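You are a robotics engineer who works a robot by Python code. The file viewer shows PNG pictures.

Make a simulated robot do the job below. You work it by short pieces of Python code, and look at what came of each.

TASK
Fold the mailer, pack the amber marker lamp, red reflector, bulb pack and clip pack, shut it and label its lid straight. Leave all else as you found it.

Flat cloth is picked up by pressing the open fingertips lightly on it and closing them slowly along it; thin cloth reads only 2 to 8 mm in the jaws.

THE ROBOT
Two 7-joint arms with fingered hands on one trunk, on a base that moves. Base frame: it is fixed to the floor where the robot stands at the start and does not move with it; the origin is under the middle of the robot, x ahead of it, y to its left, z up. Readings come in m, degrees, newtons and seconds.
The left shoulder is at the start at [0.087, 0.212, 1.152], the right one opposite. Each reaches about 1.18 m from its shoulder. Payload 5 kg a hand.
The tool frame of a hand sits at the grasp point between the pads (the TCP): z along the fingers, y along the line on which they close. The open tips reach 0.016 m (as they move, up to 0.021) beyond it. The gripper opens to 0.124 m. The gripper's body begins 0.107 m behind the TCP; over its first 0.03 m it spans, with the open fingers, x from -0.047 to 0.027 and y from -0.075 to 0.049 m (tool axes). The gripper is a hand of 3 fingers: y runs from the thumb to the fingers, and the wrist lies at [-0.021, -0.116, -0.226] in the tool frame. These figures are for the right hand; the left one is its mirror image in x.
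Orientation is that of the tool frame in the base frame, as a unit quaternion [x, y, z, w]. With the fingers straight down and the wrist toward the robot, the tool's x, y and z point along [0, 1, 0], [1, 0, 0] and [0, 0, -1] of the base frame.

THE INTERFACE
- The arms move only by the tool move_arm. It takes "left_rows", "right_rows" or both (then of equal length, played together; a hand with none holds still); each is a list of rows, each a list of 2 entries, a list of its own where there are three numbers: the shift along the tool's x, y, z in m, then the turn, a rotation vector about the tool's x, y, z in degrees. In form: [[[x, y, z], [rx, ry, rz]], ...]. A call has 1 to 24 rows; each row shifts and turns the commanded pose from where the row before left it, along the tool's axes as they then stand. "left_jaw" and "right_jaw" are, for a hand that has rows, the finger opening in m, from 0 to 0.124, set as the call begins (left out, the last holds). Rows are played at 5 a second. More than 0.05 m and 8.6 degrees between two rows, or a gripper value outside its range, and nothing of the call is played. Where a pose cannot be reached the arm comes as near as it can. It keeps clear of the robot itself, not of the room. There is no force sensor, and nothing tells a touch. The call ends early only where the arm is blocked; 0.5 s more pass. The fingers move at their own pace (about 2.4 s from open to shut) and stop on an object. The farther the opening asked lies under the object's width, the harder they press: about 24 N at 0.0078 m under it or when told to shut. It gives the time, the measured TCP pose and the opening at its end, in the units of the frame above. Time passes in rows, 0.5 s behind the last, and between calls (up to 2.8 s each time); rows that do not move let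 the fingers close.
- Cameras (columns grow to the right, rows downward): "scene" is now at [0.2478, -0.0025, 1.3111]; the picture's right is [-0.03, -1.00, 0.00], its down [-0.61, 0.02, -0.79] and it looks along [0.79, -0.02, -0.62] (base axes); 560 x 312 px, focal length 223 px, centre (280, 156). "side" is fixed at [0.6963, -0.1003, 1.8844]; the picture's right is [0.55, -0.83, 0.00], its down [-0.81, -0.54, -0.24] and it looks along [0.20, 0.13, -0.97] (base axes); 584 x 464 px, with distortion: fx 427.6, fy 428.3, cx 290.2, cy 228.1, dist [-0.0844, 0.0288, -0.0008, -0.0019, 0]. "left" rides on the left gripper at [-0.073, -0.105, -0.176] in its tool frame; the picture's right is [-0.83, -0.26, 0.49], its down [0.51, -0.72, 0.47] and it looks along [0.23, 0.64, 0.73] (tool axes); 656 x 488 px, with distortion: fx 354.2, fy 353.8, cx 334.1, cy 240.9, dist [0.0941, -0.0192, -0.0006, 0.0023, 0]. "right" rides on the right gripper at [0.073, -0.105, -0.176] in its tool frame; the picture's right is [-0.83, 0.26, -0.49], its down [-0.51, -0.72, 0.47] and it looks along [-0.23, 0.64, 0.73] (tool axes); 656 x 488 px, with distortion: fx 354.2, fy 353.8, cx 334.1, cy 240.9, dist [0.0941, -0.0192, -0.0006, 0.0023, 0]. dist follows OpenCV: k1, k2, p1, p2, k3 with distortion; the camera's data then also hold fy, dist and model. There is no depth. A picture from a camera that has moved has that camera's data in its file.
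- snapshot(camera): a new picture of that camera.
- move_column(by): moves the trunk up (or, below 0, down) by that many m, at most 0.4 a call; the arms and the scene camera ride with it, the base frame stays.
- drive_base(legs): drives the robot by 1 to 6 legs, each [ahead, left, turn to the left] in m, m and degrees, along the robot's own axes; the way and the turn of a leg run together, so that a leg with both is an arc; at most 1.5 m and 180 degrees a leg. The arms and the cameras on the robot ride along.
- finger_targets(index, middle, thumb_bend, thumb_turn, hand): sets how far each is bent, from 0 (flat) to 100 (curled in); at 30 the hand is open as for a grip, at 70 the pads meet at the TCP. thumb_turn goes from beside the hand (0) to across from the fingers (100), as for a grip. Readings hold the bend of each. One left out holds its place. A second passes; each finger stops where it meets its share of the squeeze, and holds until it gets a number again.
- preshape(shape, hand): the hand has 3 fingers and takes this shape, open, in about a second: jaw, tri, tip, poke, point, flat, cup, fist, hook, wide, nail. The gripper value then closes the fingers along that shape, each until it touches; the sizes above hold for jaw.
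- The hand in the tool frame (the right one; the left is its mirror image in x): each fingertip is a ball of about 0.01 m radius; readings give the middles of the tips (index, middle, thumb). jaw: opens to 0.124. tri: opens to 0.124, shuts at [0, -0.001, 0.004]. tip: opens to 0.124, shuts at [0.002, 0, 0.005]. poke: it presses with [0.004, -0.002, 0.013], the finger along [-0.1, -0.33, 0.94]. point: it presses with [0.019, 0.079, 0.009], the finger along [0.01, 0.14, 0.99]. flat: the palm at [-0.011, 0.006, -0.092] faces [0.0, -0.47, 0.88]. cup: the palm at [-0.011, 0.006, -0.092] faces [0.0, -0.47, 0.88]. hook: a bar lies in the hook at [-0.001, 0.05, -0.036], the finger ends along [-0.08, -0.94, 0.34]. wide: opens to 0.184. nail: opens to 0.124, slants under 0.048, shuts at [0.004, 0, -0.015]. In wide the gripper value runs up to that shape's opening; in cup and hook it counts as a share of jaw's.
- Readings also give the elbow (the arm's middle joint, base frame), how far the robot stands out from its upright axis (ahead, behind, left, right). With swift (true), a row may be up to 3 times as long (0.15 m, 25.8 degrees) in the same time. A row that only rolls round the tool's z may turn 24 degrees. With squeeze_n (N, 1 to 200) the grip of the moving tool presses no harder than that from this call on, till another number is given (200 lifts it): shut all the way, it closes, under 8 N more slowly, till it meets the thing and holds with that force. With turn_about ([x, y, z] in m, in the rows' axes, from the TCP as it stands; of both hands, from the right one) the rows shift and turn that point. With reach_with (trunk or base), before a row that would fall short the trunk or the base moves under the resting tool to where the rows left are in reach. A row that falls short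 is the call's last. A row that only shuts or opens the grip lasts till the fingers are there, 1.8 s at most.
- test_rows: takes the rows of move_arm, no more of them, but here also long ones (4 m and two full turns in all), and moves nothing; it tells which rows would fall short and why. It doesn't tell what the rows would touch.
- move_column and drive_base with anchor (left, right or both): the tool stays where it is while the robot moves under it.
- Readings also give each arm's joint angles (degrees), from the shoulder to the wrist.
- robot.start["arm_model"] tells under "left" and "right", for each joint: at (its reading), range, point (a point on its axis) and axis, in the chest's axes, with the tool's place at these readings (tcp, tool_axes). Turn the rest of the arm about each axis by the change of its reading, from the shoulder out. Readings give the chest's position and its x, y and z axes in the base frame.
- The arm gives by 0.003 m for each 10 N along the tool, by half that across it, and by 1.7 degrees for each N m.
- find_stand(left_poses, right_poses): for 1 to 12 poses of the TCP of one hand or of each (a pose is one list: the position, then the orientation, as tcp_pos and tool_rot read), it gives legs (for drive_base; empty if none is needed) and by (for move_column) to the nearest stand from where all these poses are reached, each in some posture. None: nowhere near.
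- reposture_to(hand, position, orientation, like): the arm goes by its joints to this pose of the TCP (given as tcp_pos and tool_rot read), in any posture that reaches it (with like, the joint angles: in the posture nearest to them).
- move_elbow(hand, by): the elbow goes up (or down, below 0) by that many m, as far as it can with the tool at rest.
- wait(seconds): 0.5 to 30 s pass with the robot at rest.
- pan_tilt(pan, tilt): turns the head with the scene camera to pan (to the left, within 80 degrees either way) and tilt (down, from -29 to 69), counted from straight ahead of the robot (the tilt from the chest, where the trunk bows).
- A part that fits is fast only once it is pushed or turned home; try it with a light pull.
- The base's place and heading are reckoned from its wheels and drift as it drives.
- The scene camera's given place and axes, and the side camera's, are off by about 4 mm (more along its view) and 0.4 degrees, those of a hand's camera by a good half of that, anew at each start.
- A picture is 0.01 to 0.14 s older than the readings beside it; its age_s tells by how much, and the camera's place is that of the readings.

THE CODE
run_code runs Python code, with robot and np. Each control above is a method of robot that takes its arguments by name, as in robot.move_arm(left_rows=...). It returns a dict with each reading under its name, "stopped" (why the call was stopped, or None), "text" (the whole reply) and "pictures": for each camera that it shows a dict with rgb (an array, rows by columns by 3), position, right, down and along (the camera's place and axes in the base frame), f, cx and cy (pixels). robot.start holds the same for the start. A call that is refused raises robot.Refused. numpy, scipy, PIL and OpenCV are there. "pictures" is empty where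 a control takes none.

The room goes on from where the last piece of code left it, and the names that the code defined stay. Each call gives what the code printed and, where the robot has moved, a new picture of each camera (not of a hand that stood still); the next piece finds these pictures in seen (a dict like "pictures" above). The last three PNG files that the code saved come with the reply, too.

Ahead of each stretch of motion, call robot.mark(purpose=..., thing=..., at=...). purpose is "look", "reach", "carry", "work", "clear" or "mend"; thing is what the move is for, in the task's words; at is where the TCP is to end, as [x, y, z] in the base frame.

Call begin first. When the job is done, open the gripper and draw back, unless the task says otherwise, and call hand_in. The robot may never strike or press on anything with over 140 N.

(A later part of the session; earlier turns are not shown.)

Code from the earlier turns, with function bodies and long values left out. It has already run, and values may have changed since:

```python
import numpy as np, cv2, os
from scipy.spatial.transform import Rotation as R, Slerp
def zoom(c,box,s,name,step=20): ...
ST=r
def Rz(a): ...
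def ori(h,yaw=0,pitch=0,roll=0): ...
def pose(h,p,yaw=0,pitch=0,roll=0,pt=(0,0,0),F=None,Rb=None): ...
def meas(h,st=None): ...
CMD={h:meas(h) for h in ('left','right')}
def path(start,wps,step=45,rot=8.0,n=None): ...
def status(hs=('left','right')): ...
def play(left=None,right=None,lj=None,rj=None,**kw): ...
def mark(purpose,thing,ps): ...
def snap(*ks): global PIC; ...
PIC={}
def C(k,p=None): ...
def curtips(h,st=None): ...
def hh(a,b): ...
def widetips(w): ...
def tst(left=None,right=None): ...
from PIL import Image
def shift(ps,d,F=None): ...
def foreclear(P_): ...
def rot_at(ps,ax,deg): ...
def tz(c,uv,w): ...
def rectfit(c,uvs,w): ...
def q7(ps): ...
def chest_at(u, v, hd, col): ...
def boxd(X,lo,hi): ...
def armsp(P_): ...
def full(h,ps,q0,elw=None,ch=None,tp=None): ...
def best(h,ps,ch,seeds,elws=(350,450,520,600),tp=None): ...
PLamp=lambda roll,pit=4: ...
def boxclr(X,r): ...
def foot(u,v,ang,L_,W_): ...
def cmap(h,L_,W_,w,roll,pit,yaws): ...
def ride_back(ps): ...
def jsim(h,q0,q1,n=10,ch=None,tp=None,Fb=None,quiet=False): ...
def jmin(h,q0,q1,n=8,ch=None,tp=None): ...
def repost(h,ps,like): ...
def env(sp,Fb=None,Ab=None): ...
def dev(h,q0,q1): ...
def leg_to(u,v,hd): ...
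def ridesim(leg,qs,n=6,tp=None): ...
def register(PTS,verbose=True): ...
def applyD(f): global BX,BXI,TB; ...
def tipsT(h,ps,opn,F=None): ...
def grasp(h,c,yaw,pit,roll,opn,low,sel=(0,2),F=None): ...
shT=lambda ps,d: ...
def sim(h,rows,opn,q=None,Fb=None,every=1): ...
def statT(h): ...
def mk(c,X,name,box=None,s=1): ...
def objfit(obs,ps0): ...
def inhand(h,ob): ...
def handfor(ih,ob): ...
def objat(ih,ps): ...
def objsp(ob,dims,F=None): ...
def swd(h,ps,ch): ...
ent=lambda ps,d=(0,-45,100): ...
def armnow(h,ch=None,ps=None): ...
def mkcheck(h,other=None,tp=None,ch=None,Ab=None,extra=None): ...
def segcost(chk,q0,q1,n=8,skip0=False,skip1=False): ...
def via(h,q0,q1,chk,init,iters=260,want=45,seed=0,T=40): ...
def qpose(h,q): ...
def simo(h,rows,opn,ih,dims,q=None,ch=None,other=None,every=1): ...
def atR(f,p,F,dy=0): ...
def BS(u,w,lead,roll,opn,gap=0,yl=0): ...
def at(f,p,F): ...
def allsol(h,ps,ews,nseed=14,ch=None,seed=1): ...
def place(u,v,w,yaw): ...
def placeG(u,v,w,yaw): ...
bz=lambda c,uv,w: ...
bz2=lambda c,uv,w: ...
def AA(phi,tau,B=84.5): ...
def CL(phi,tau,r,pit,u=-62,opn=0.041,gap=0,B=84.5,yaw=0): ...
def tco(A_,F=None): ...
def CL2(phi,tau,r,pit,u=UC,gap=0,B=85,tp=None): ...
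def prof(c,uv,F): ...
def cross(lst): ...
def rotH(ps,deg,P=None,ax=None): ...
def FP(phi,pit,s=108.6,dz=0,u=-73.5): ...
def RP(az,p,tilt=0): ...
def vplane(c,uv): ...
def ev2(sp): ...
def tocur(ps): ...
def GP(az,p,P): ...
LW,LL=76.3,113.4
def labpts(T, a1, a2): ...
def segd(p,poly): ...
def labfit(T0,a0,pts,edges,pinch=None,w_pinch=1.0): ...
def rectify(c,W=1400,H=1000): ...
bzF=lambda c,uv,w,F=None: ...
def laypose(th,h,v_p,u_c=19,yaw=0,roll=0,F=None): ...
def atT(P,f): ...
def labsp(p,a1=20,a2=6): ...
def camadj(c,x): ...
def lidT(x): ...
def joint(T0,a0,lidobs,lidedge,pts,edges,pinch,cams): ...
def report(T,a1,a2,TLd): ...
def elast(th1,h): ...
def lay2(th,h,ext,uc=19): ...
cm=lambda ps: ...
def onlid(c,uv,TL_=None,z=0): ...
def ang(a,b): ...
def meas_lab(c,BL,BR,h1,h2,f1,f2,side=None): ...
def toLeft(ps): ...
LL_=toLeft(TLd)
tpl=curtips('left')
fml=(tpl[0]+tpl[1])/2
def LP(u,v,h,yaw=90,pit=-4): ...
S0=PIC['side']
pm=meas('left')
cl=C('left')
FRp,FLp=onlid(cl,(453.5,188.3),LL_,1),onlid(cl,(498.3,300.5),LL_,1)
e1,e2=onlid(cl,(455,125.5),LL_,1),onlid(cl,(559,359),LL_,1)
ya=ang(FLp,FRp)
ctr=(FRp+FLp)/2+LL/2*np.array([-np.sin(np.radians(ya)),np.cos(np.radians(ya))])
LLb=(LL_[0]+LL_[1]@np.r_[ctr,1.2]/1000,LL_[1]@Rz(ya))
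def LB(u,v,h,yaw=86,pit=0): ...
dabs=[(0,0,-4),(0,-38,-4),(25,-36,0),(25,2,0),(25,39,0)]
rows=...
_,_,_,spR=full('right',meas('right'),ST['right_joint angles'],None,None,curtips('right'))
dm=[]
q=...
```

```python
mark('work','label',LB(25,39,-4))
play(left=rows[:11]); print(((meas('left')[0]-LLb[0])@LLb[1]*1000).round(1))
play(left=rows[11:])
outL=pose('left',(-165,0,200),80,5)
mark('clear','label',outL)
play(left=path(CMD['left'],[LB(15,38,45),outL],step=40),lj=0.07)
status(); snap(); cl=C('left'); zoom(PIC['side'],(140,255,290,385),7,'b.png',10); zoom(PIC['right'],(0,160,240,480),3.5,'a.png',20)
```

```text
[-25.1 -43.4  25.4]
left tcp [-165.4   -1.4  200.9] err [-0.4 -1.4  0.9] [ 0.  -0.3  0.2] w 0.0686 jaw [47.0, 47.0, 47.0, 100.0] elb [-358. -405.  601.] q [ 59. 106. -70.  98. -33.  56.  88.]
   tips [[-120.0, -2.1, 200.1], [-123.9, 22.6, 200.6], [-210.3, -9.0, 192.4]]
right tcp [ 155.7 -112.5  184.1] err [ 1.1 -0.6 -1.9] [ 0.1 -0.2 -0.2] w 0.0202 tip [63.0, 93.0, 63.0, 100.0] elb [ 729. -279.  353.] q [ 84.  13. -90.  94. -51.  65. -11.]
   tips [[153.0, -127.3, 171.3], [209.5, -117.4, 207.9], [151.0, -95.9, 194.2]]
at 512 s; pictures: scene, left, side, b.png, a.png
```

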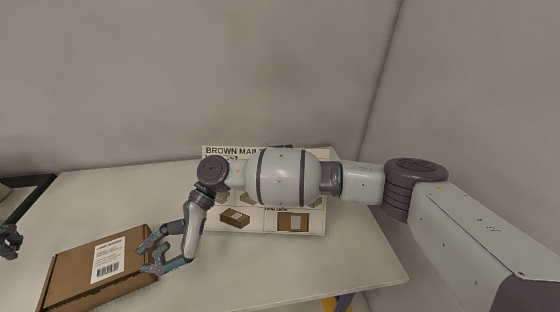

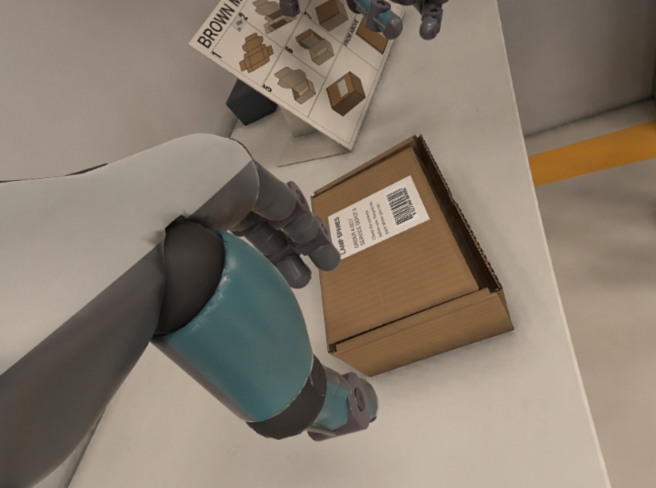

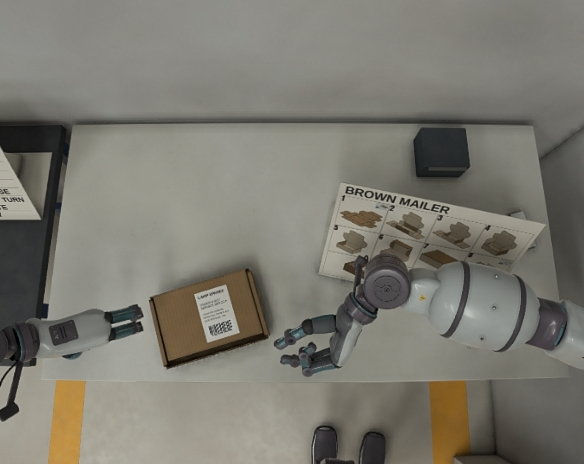

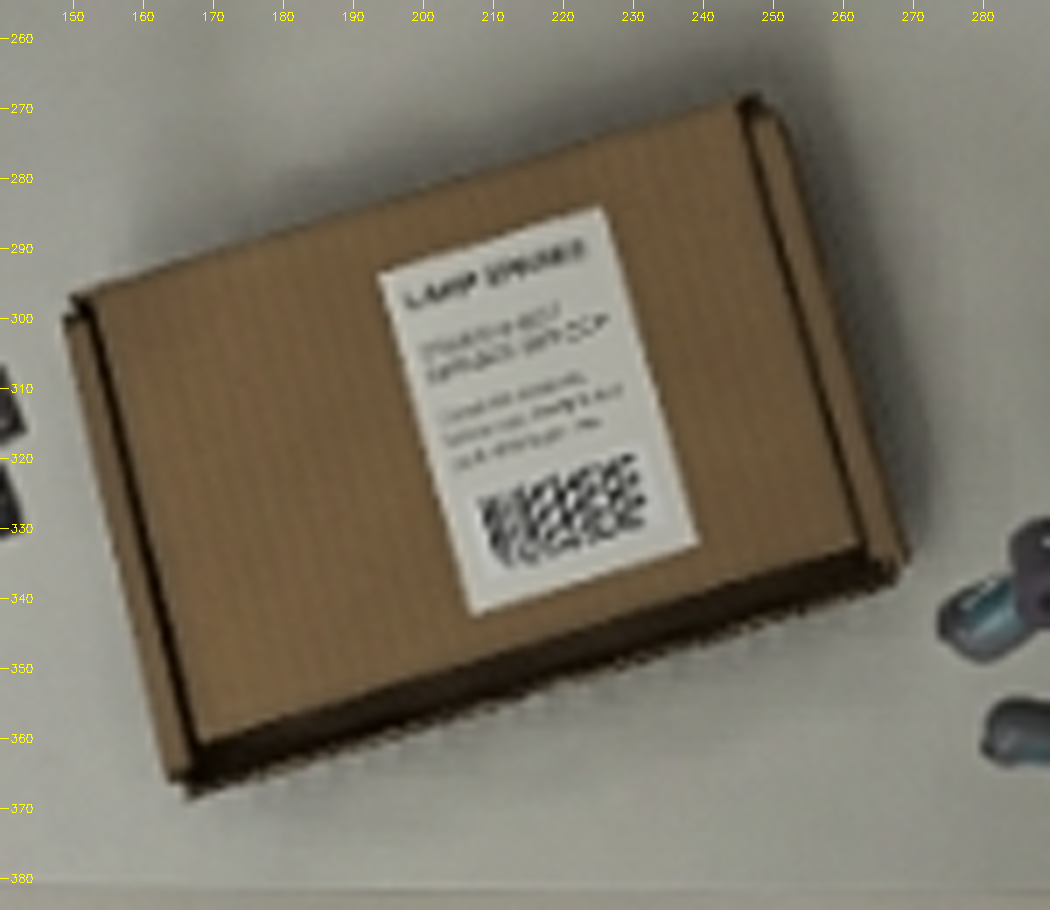

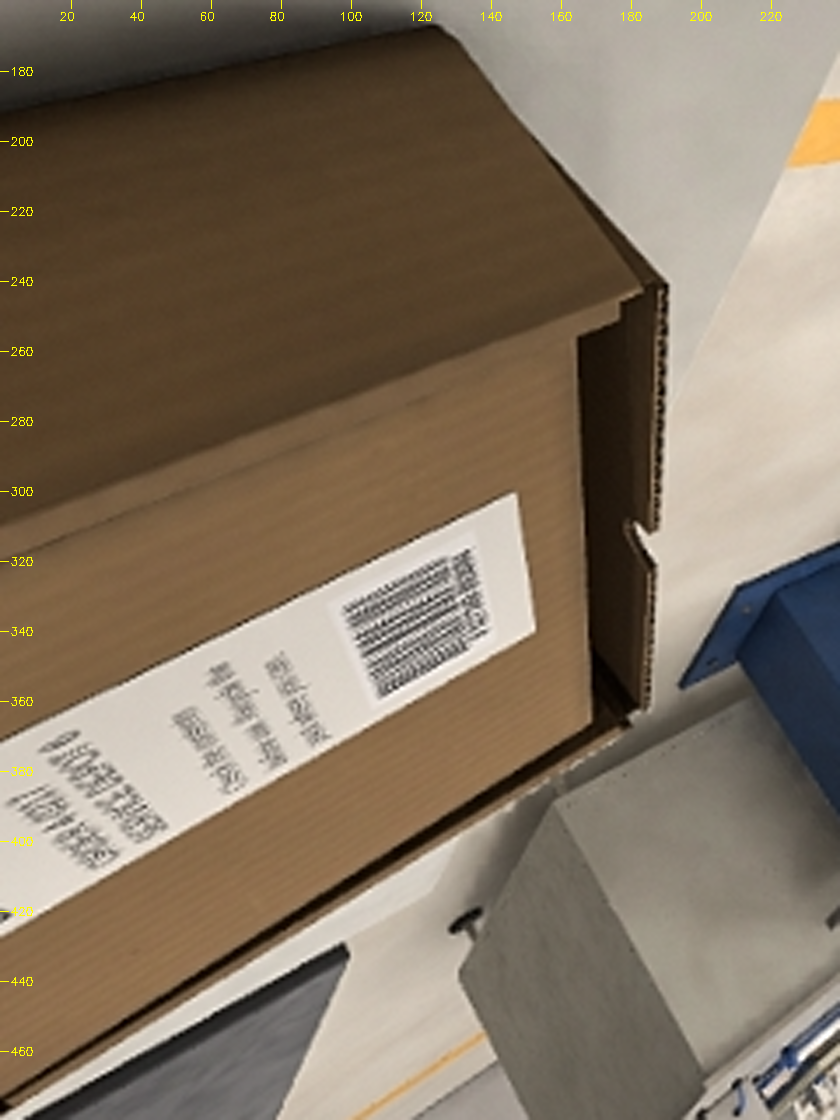

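```python
cs_=C('side')
q=[tz(cs_,p,75)[:2] for p in [(153.2,296.4),(244.6,268.5),(262,332.5),(168,360.7)]]   # lid BL,BR,FR,FL
l=[tz(cs_,p,75.5)[:2] for p in [(193.3,293.4),(225.3,283.8),(239.4,332),(207,342.3)]]
ya=lambda p:np.mean([ang(p[0],p[1]),ang(p[3],p[2]),ang(p[3],p[0])-90,ang(p[2],p[1])-90])
d=np.mean(l,0)-np.mean(q,0); a=np.radians(ya(q)); print('skew',round(ya(l)-ya(q),2),'offset',np.round([d@[np.cos(a),np.sin(a)],d@[-np.sin(a),np.cos(a)]],1),'box front-left v',tz(cs_,(166,368.5),76).round(0))
s0=robot.start['pictures']['side']['rgb']; s1=PIC['side']['rgb']
Image.fromarray(cv2.resize(np.vstack([s0[100:400],s1[100:400]]),None,fx=2,fy=2,interpolation=cv2.INTER_CUBIC)).save('a.png')
zoom(PIC['left'],(300,120,530,390),4,'b.png',20)
```

```text
skew 0.96 offset [21.3 -2.8] box front-left v [-19.  37.  76.]
at 512 s; pictures: a.png, b.png
```

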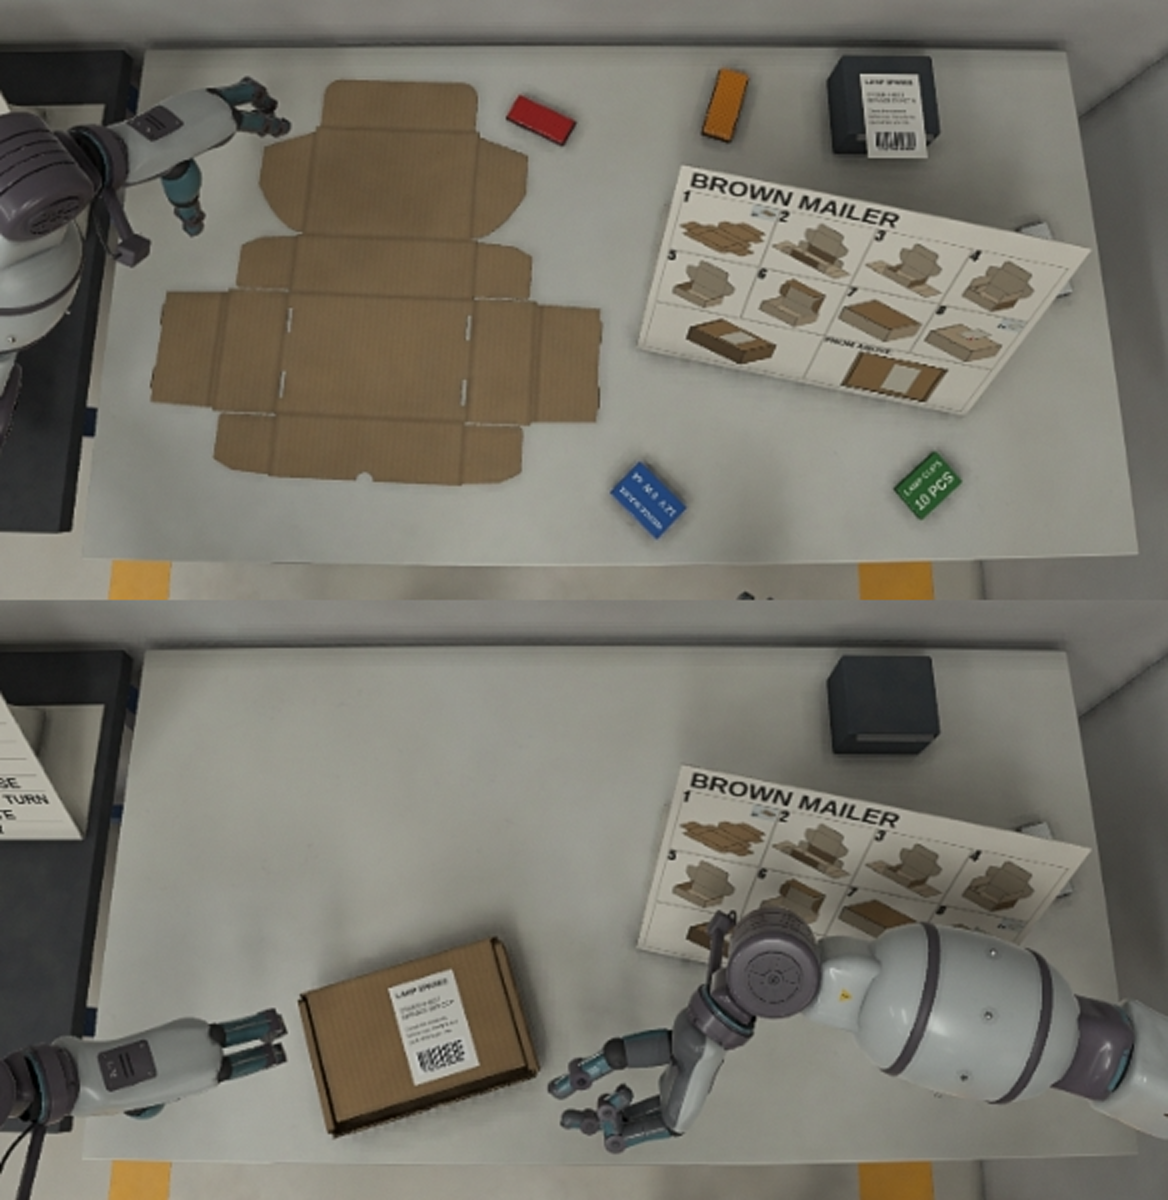

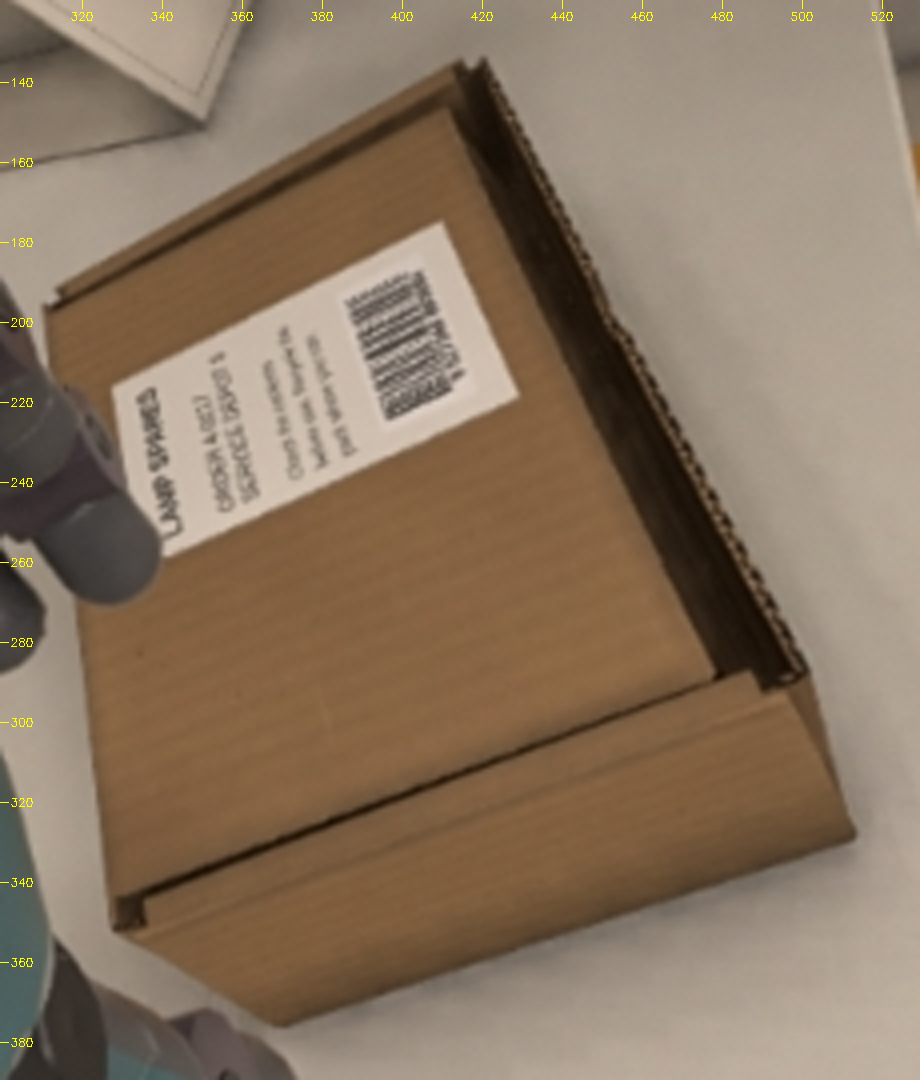

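```python
eR=shT(CMD['right'],(15,-60,70)); eL=shT(CMD['left'],(-15,-50,55))
rR=path(CMD['right'],[eR],n=6); rL=path(CMD['left'],[eL],n=6)
q,e,P_,sp=full('right',eR,ST['right_joint angles'],None,None,widetips(0.124)); print(q.round(0),e,ev2(sp),env(sp)['box'])
t=tst(rL,rR); print(t); assert 'in reach' in t and ev2(sp)['pil'][0]>50
mark('clear','mailer',eR)
play(left=rL,right=rR,lj=0.124,rj=0.124)
status(); snap(); zoom(PIC['side'],(140,255,290,385),6,'b.png',10)
```

```text
[ 89.  17. -89. 107. -50.  61.  -2.] 0.02677920044071712 {'card': (169, 'cam'), 'pil': (134, 'upper'), 'disp': (410, 'cam'), 'tab': (205, 'idx3'), 'white': (367, 'fore'), 'wall': (475, 'cam')} (196, 'idx3')
every row is in reach
left tcp [-193.9  -45.7  255.9] err [-2.2 -0.9  0.9] [-0.1 -0.   0.2] w 0.1185 jaw [31.0, 30.0, 33.0, 97.0] elb [-360. -456.  641.] q [ 61. 114. -71. 102. -30.  60.  87.]
   tips [[-124.4, -42.9, 256.8], [-125.6, -17.3, 256.7], [-265.2, -58.9, 247.6]]
right tcp [ 154.9 -175.1  257. ] err [ 0.4 -1.3  1. ] [ 0.2 -0.2 -0.2] w 0.1142 tip [32.0, 93.0, 33.0, 97.0] elb [ 758. -290.  388.] q [ 88.  18. -89. 107. -50.  60.  -2.]
   tips [[157.5, -231.5, 219.8], [208.7, -180.1, 280.8], [146.1, -115.2, 295.6]]
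at 515 s; pictures: scene, right, left, side, b.png
```

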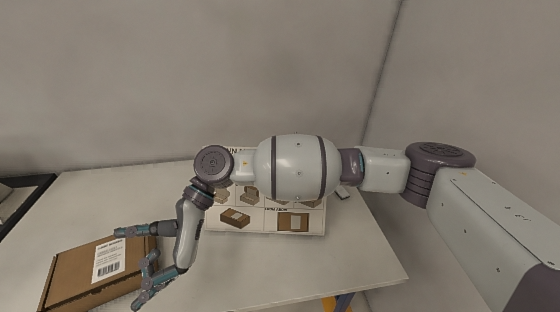

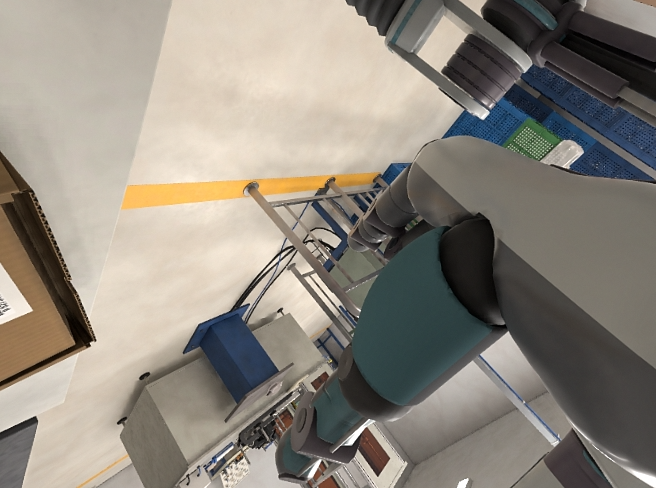

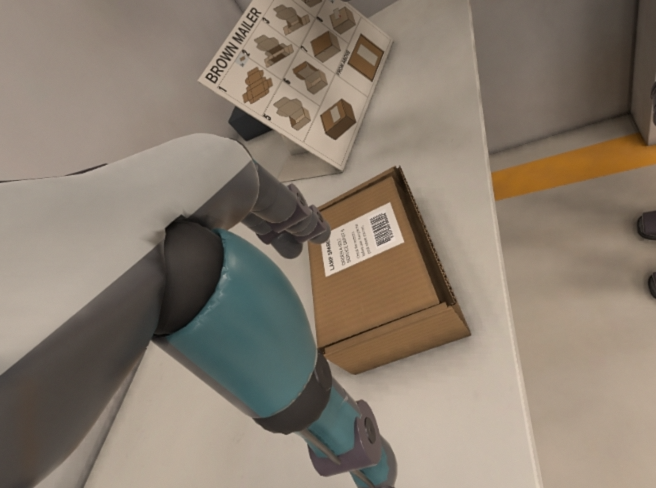

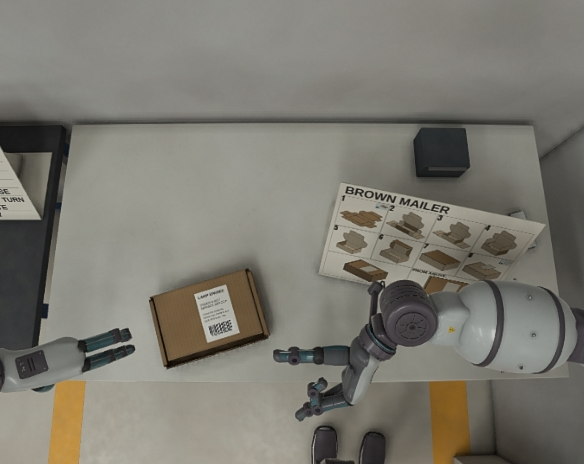

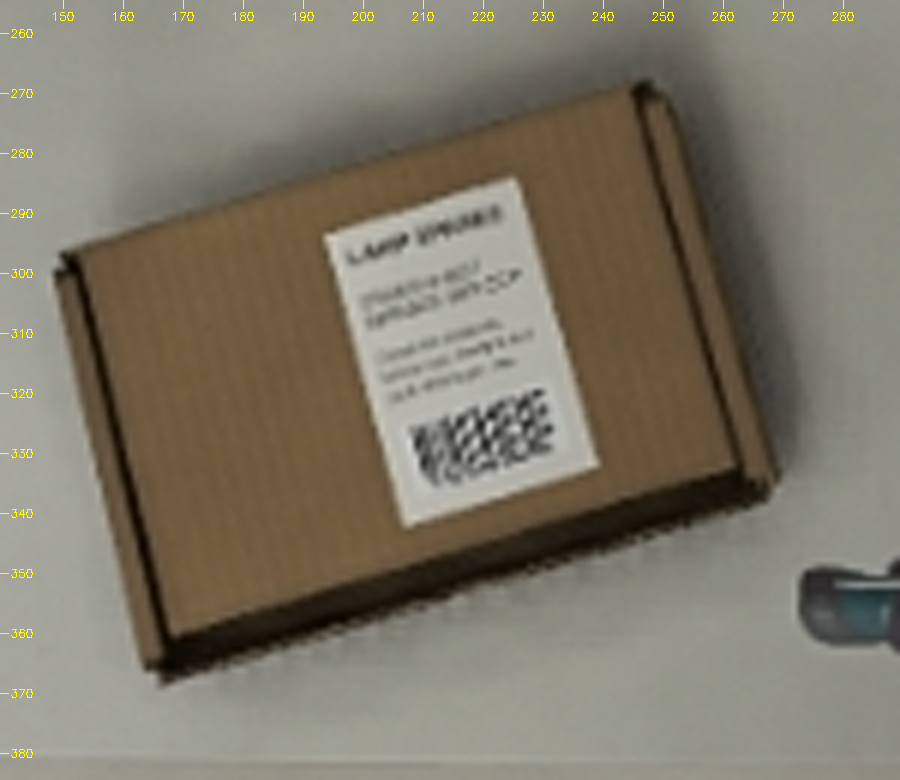

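Request:
hand_in()

```text
Handed in.
```

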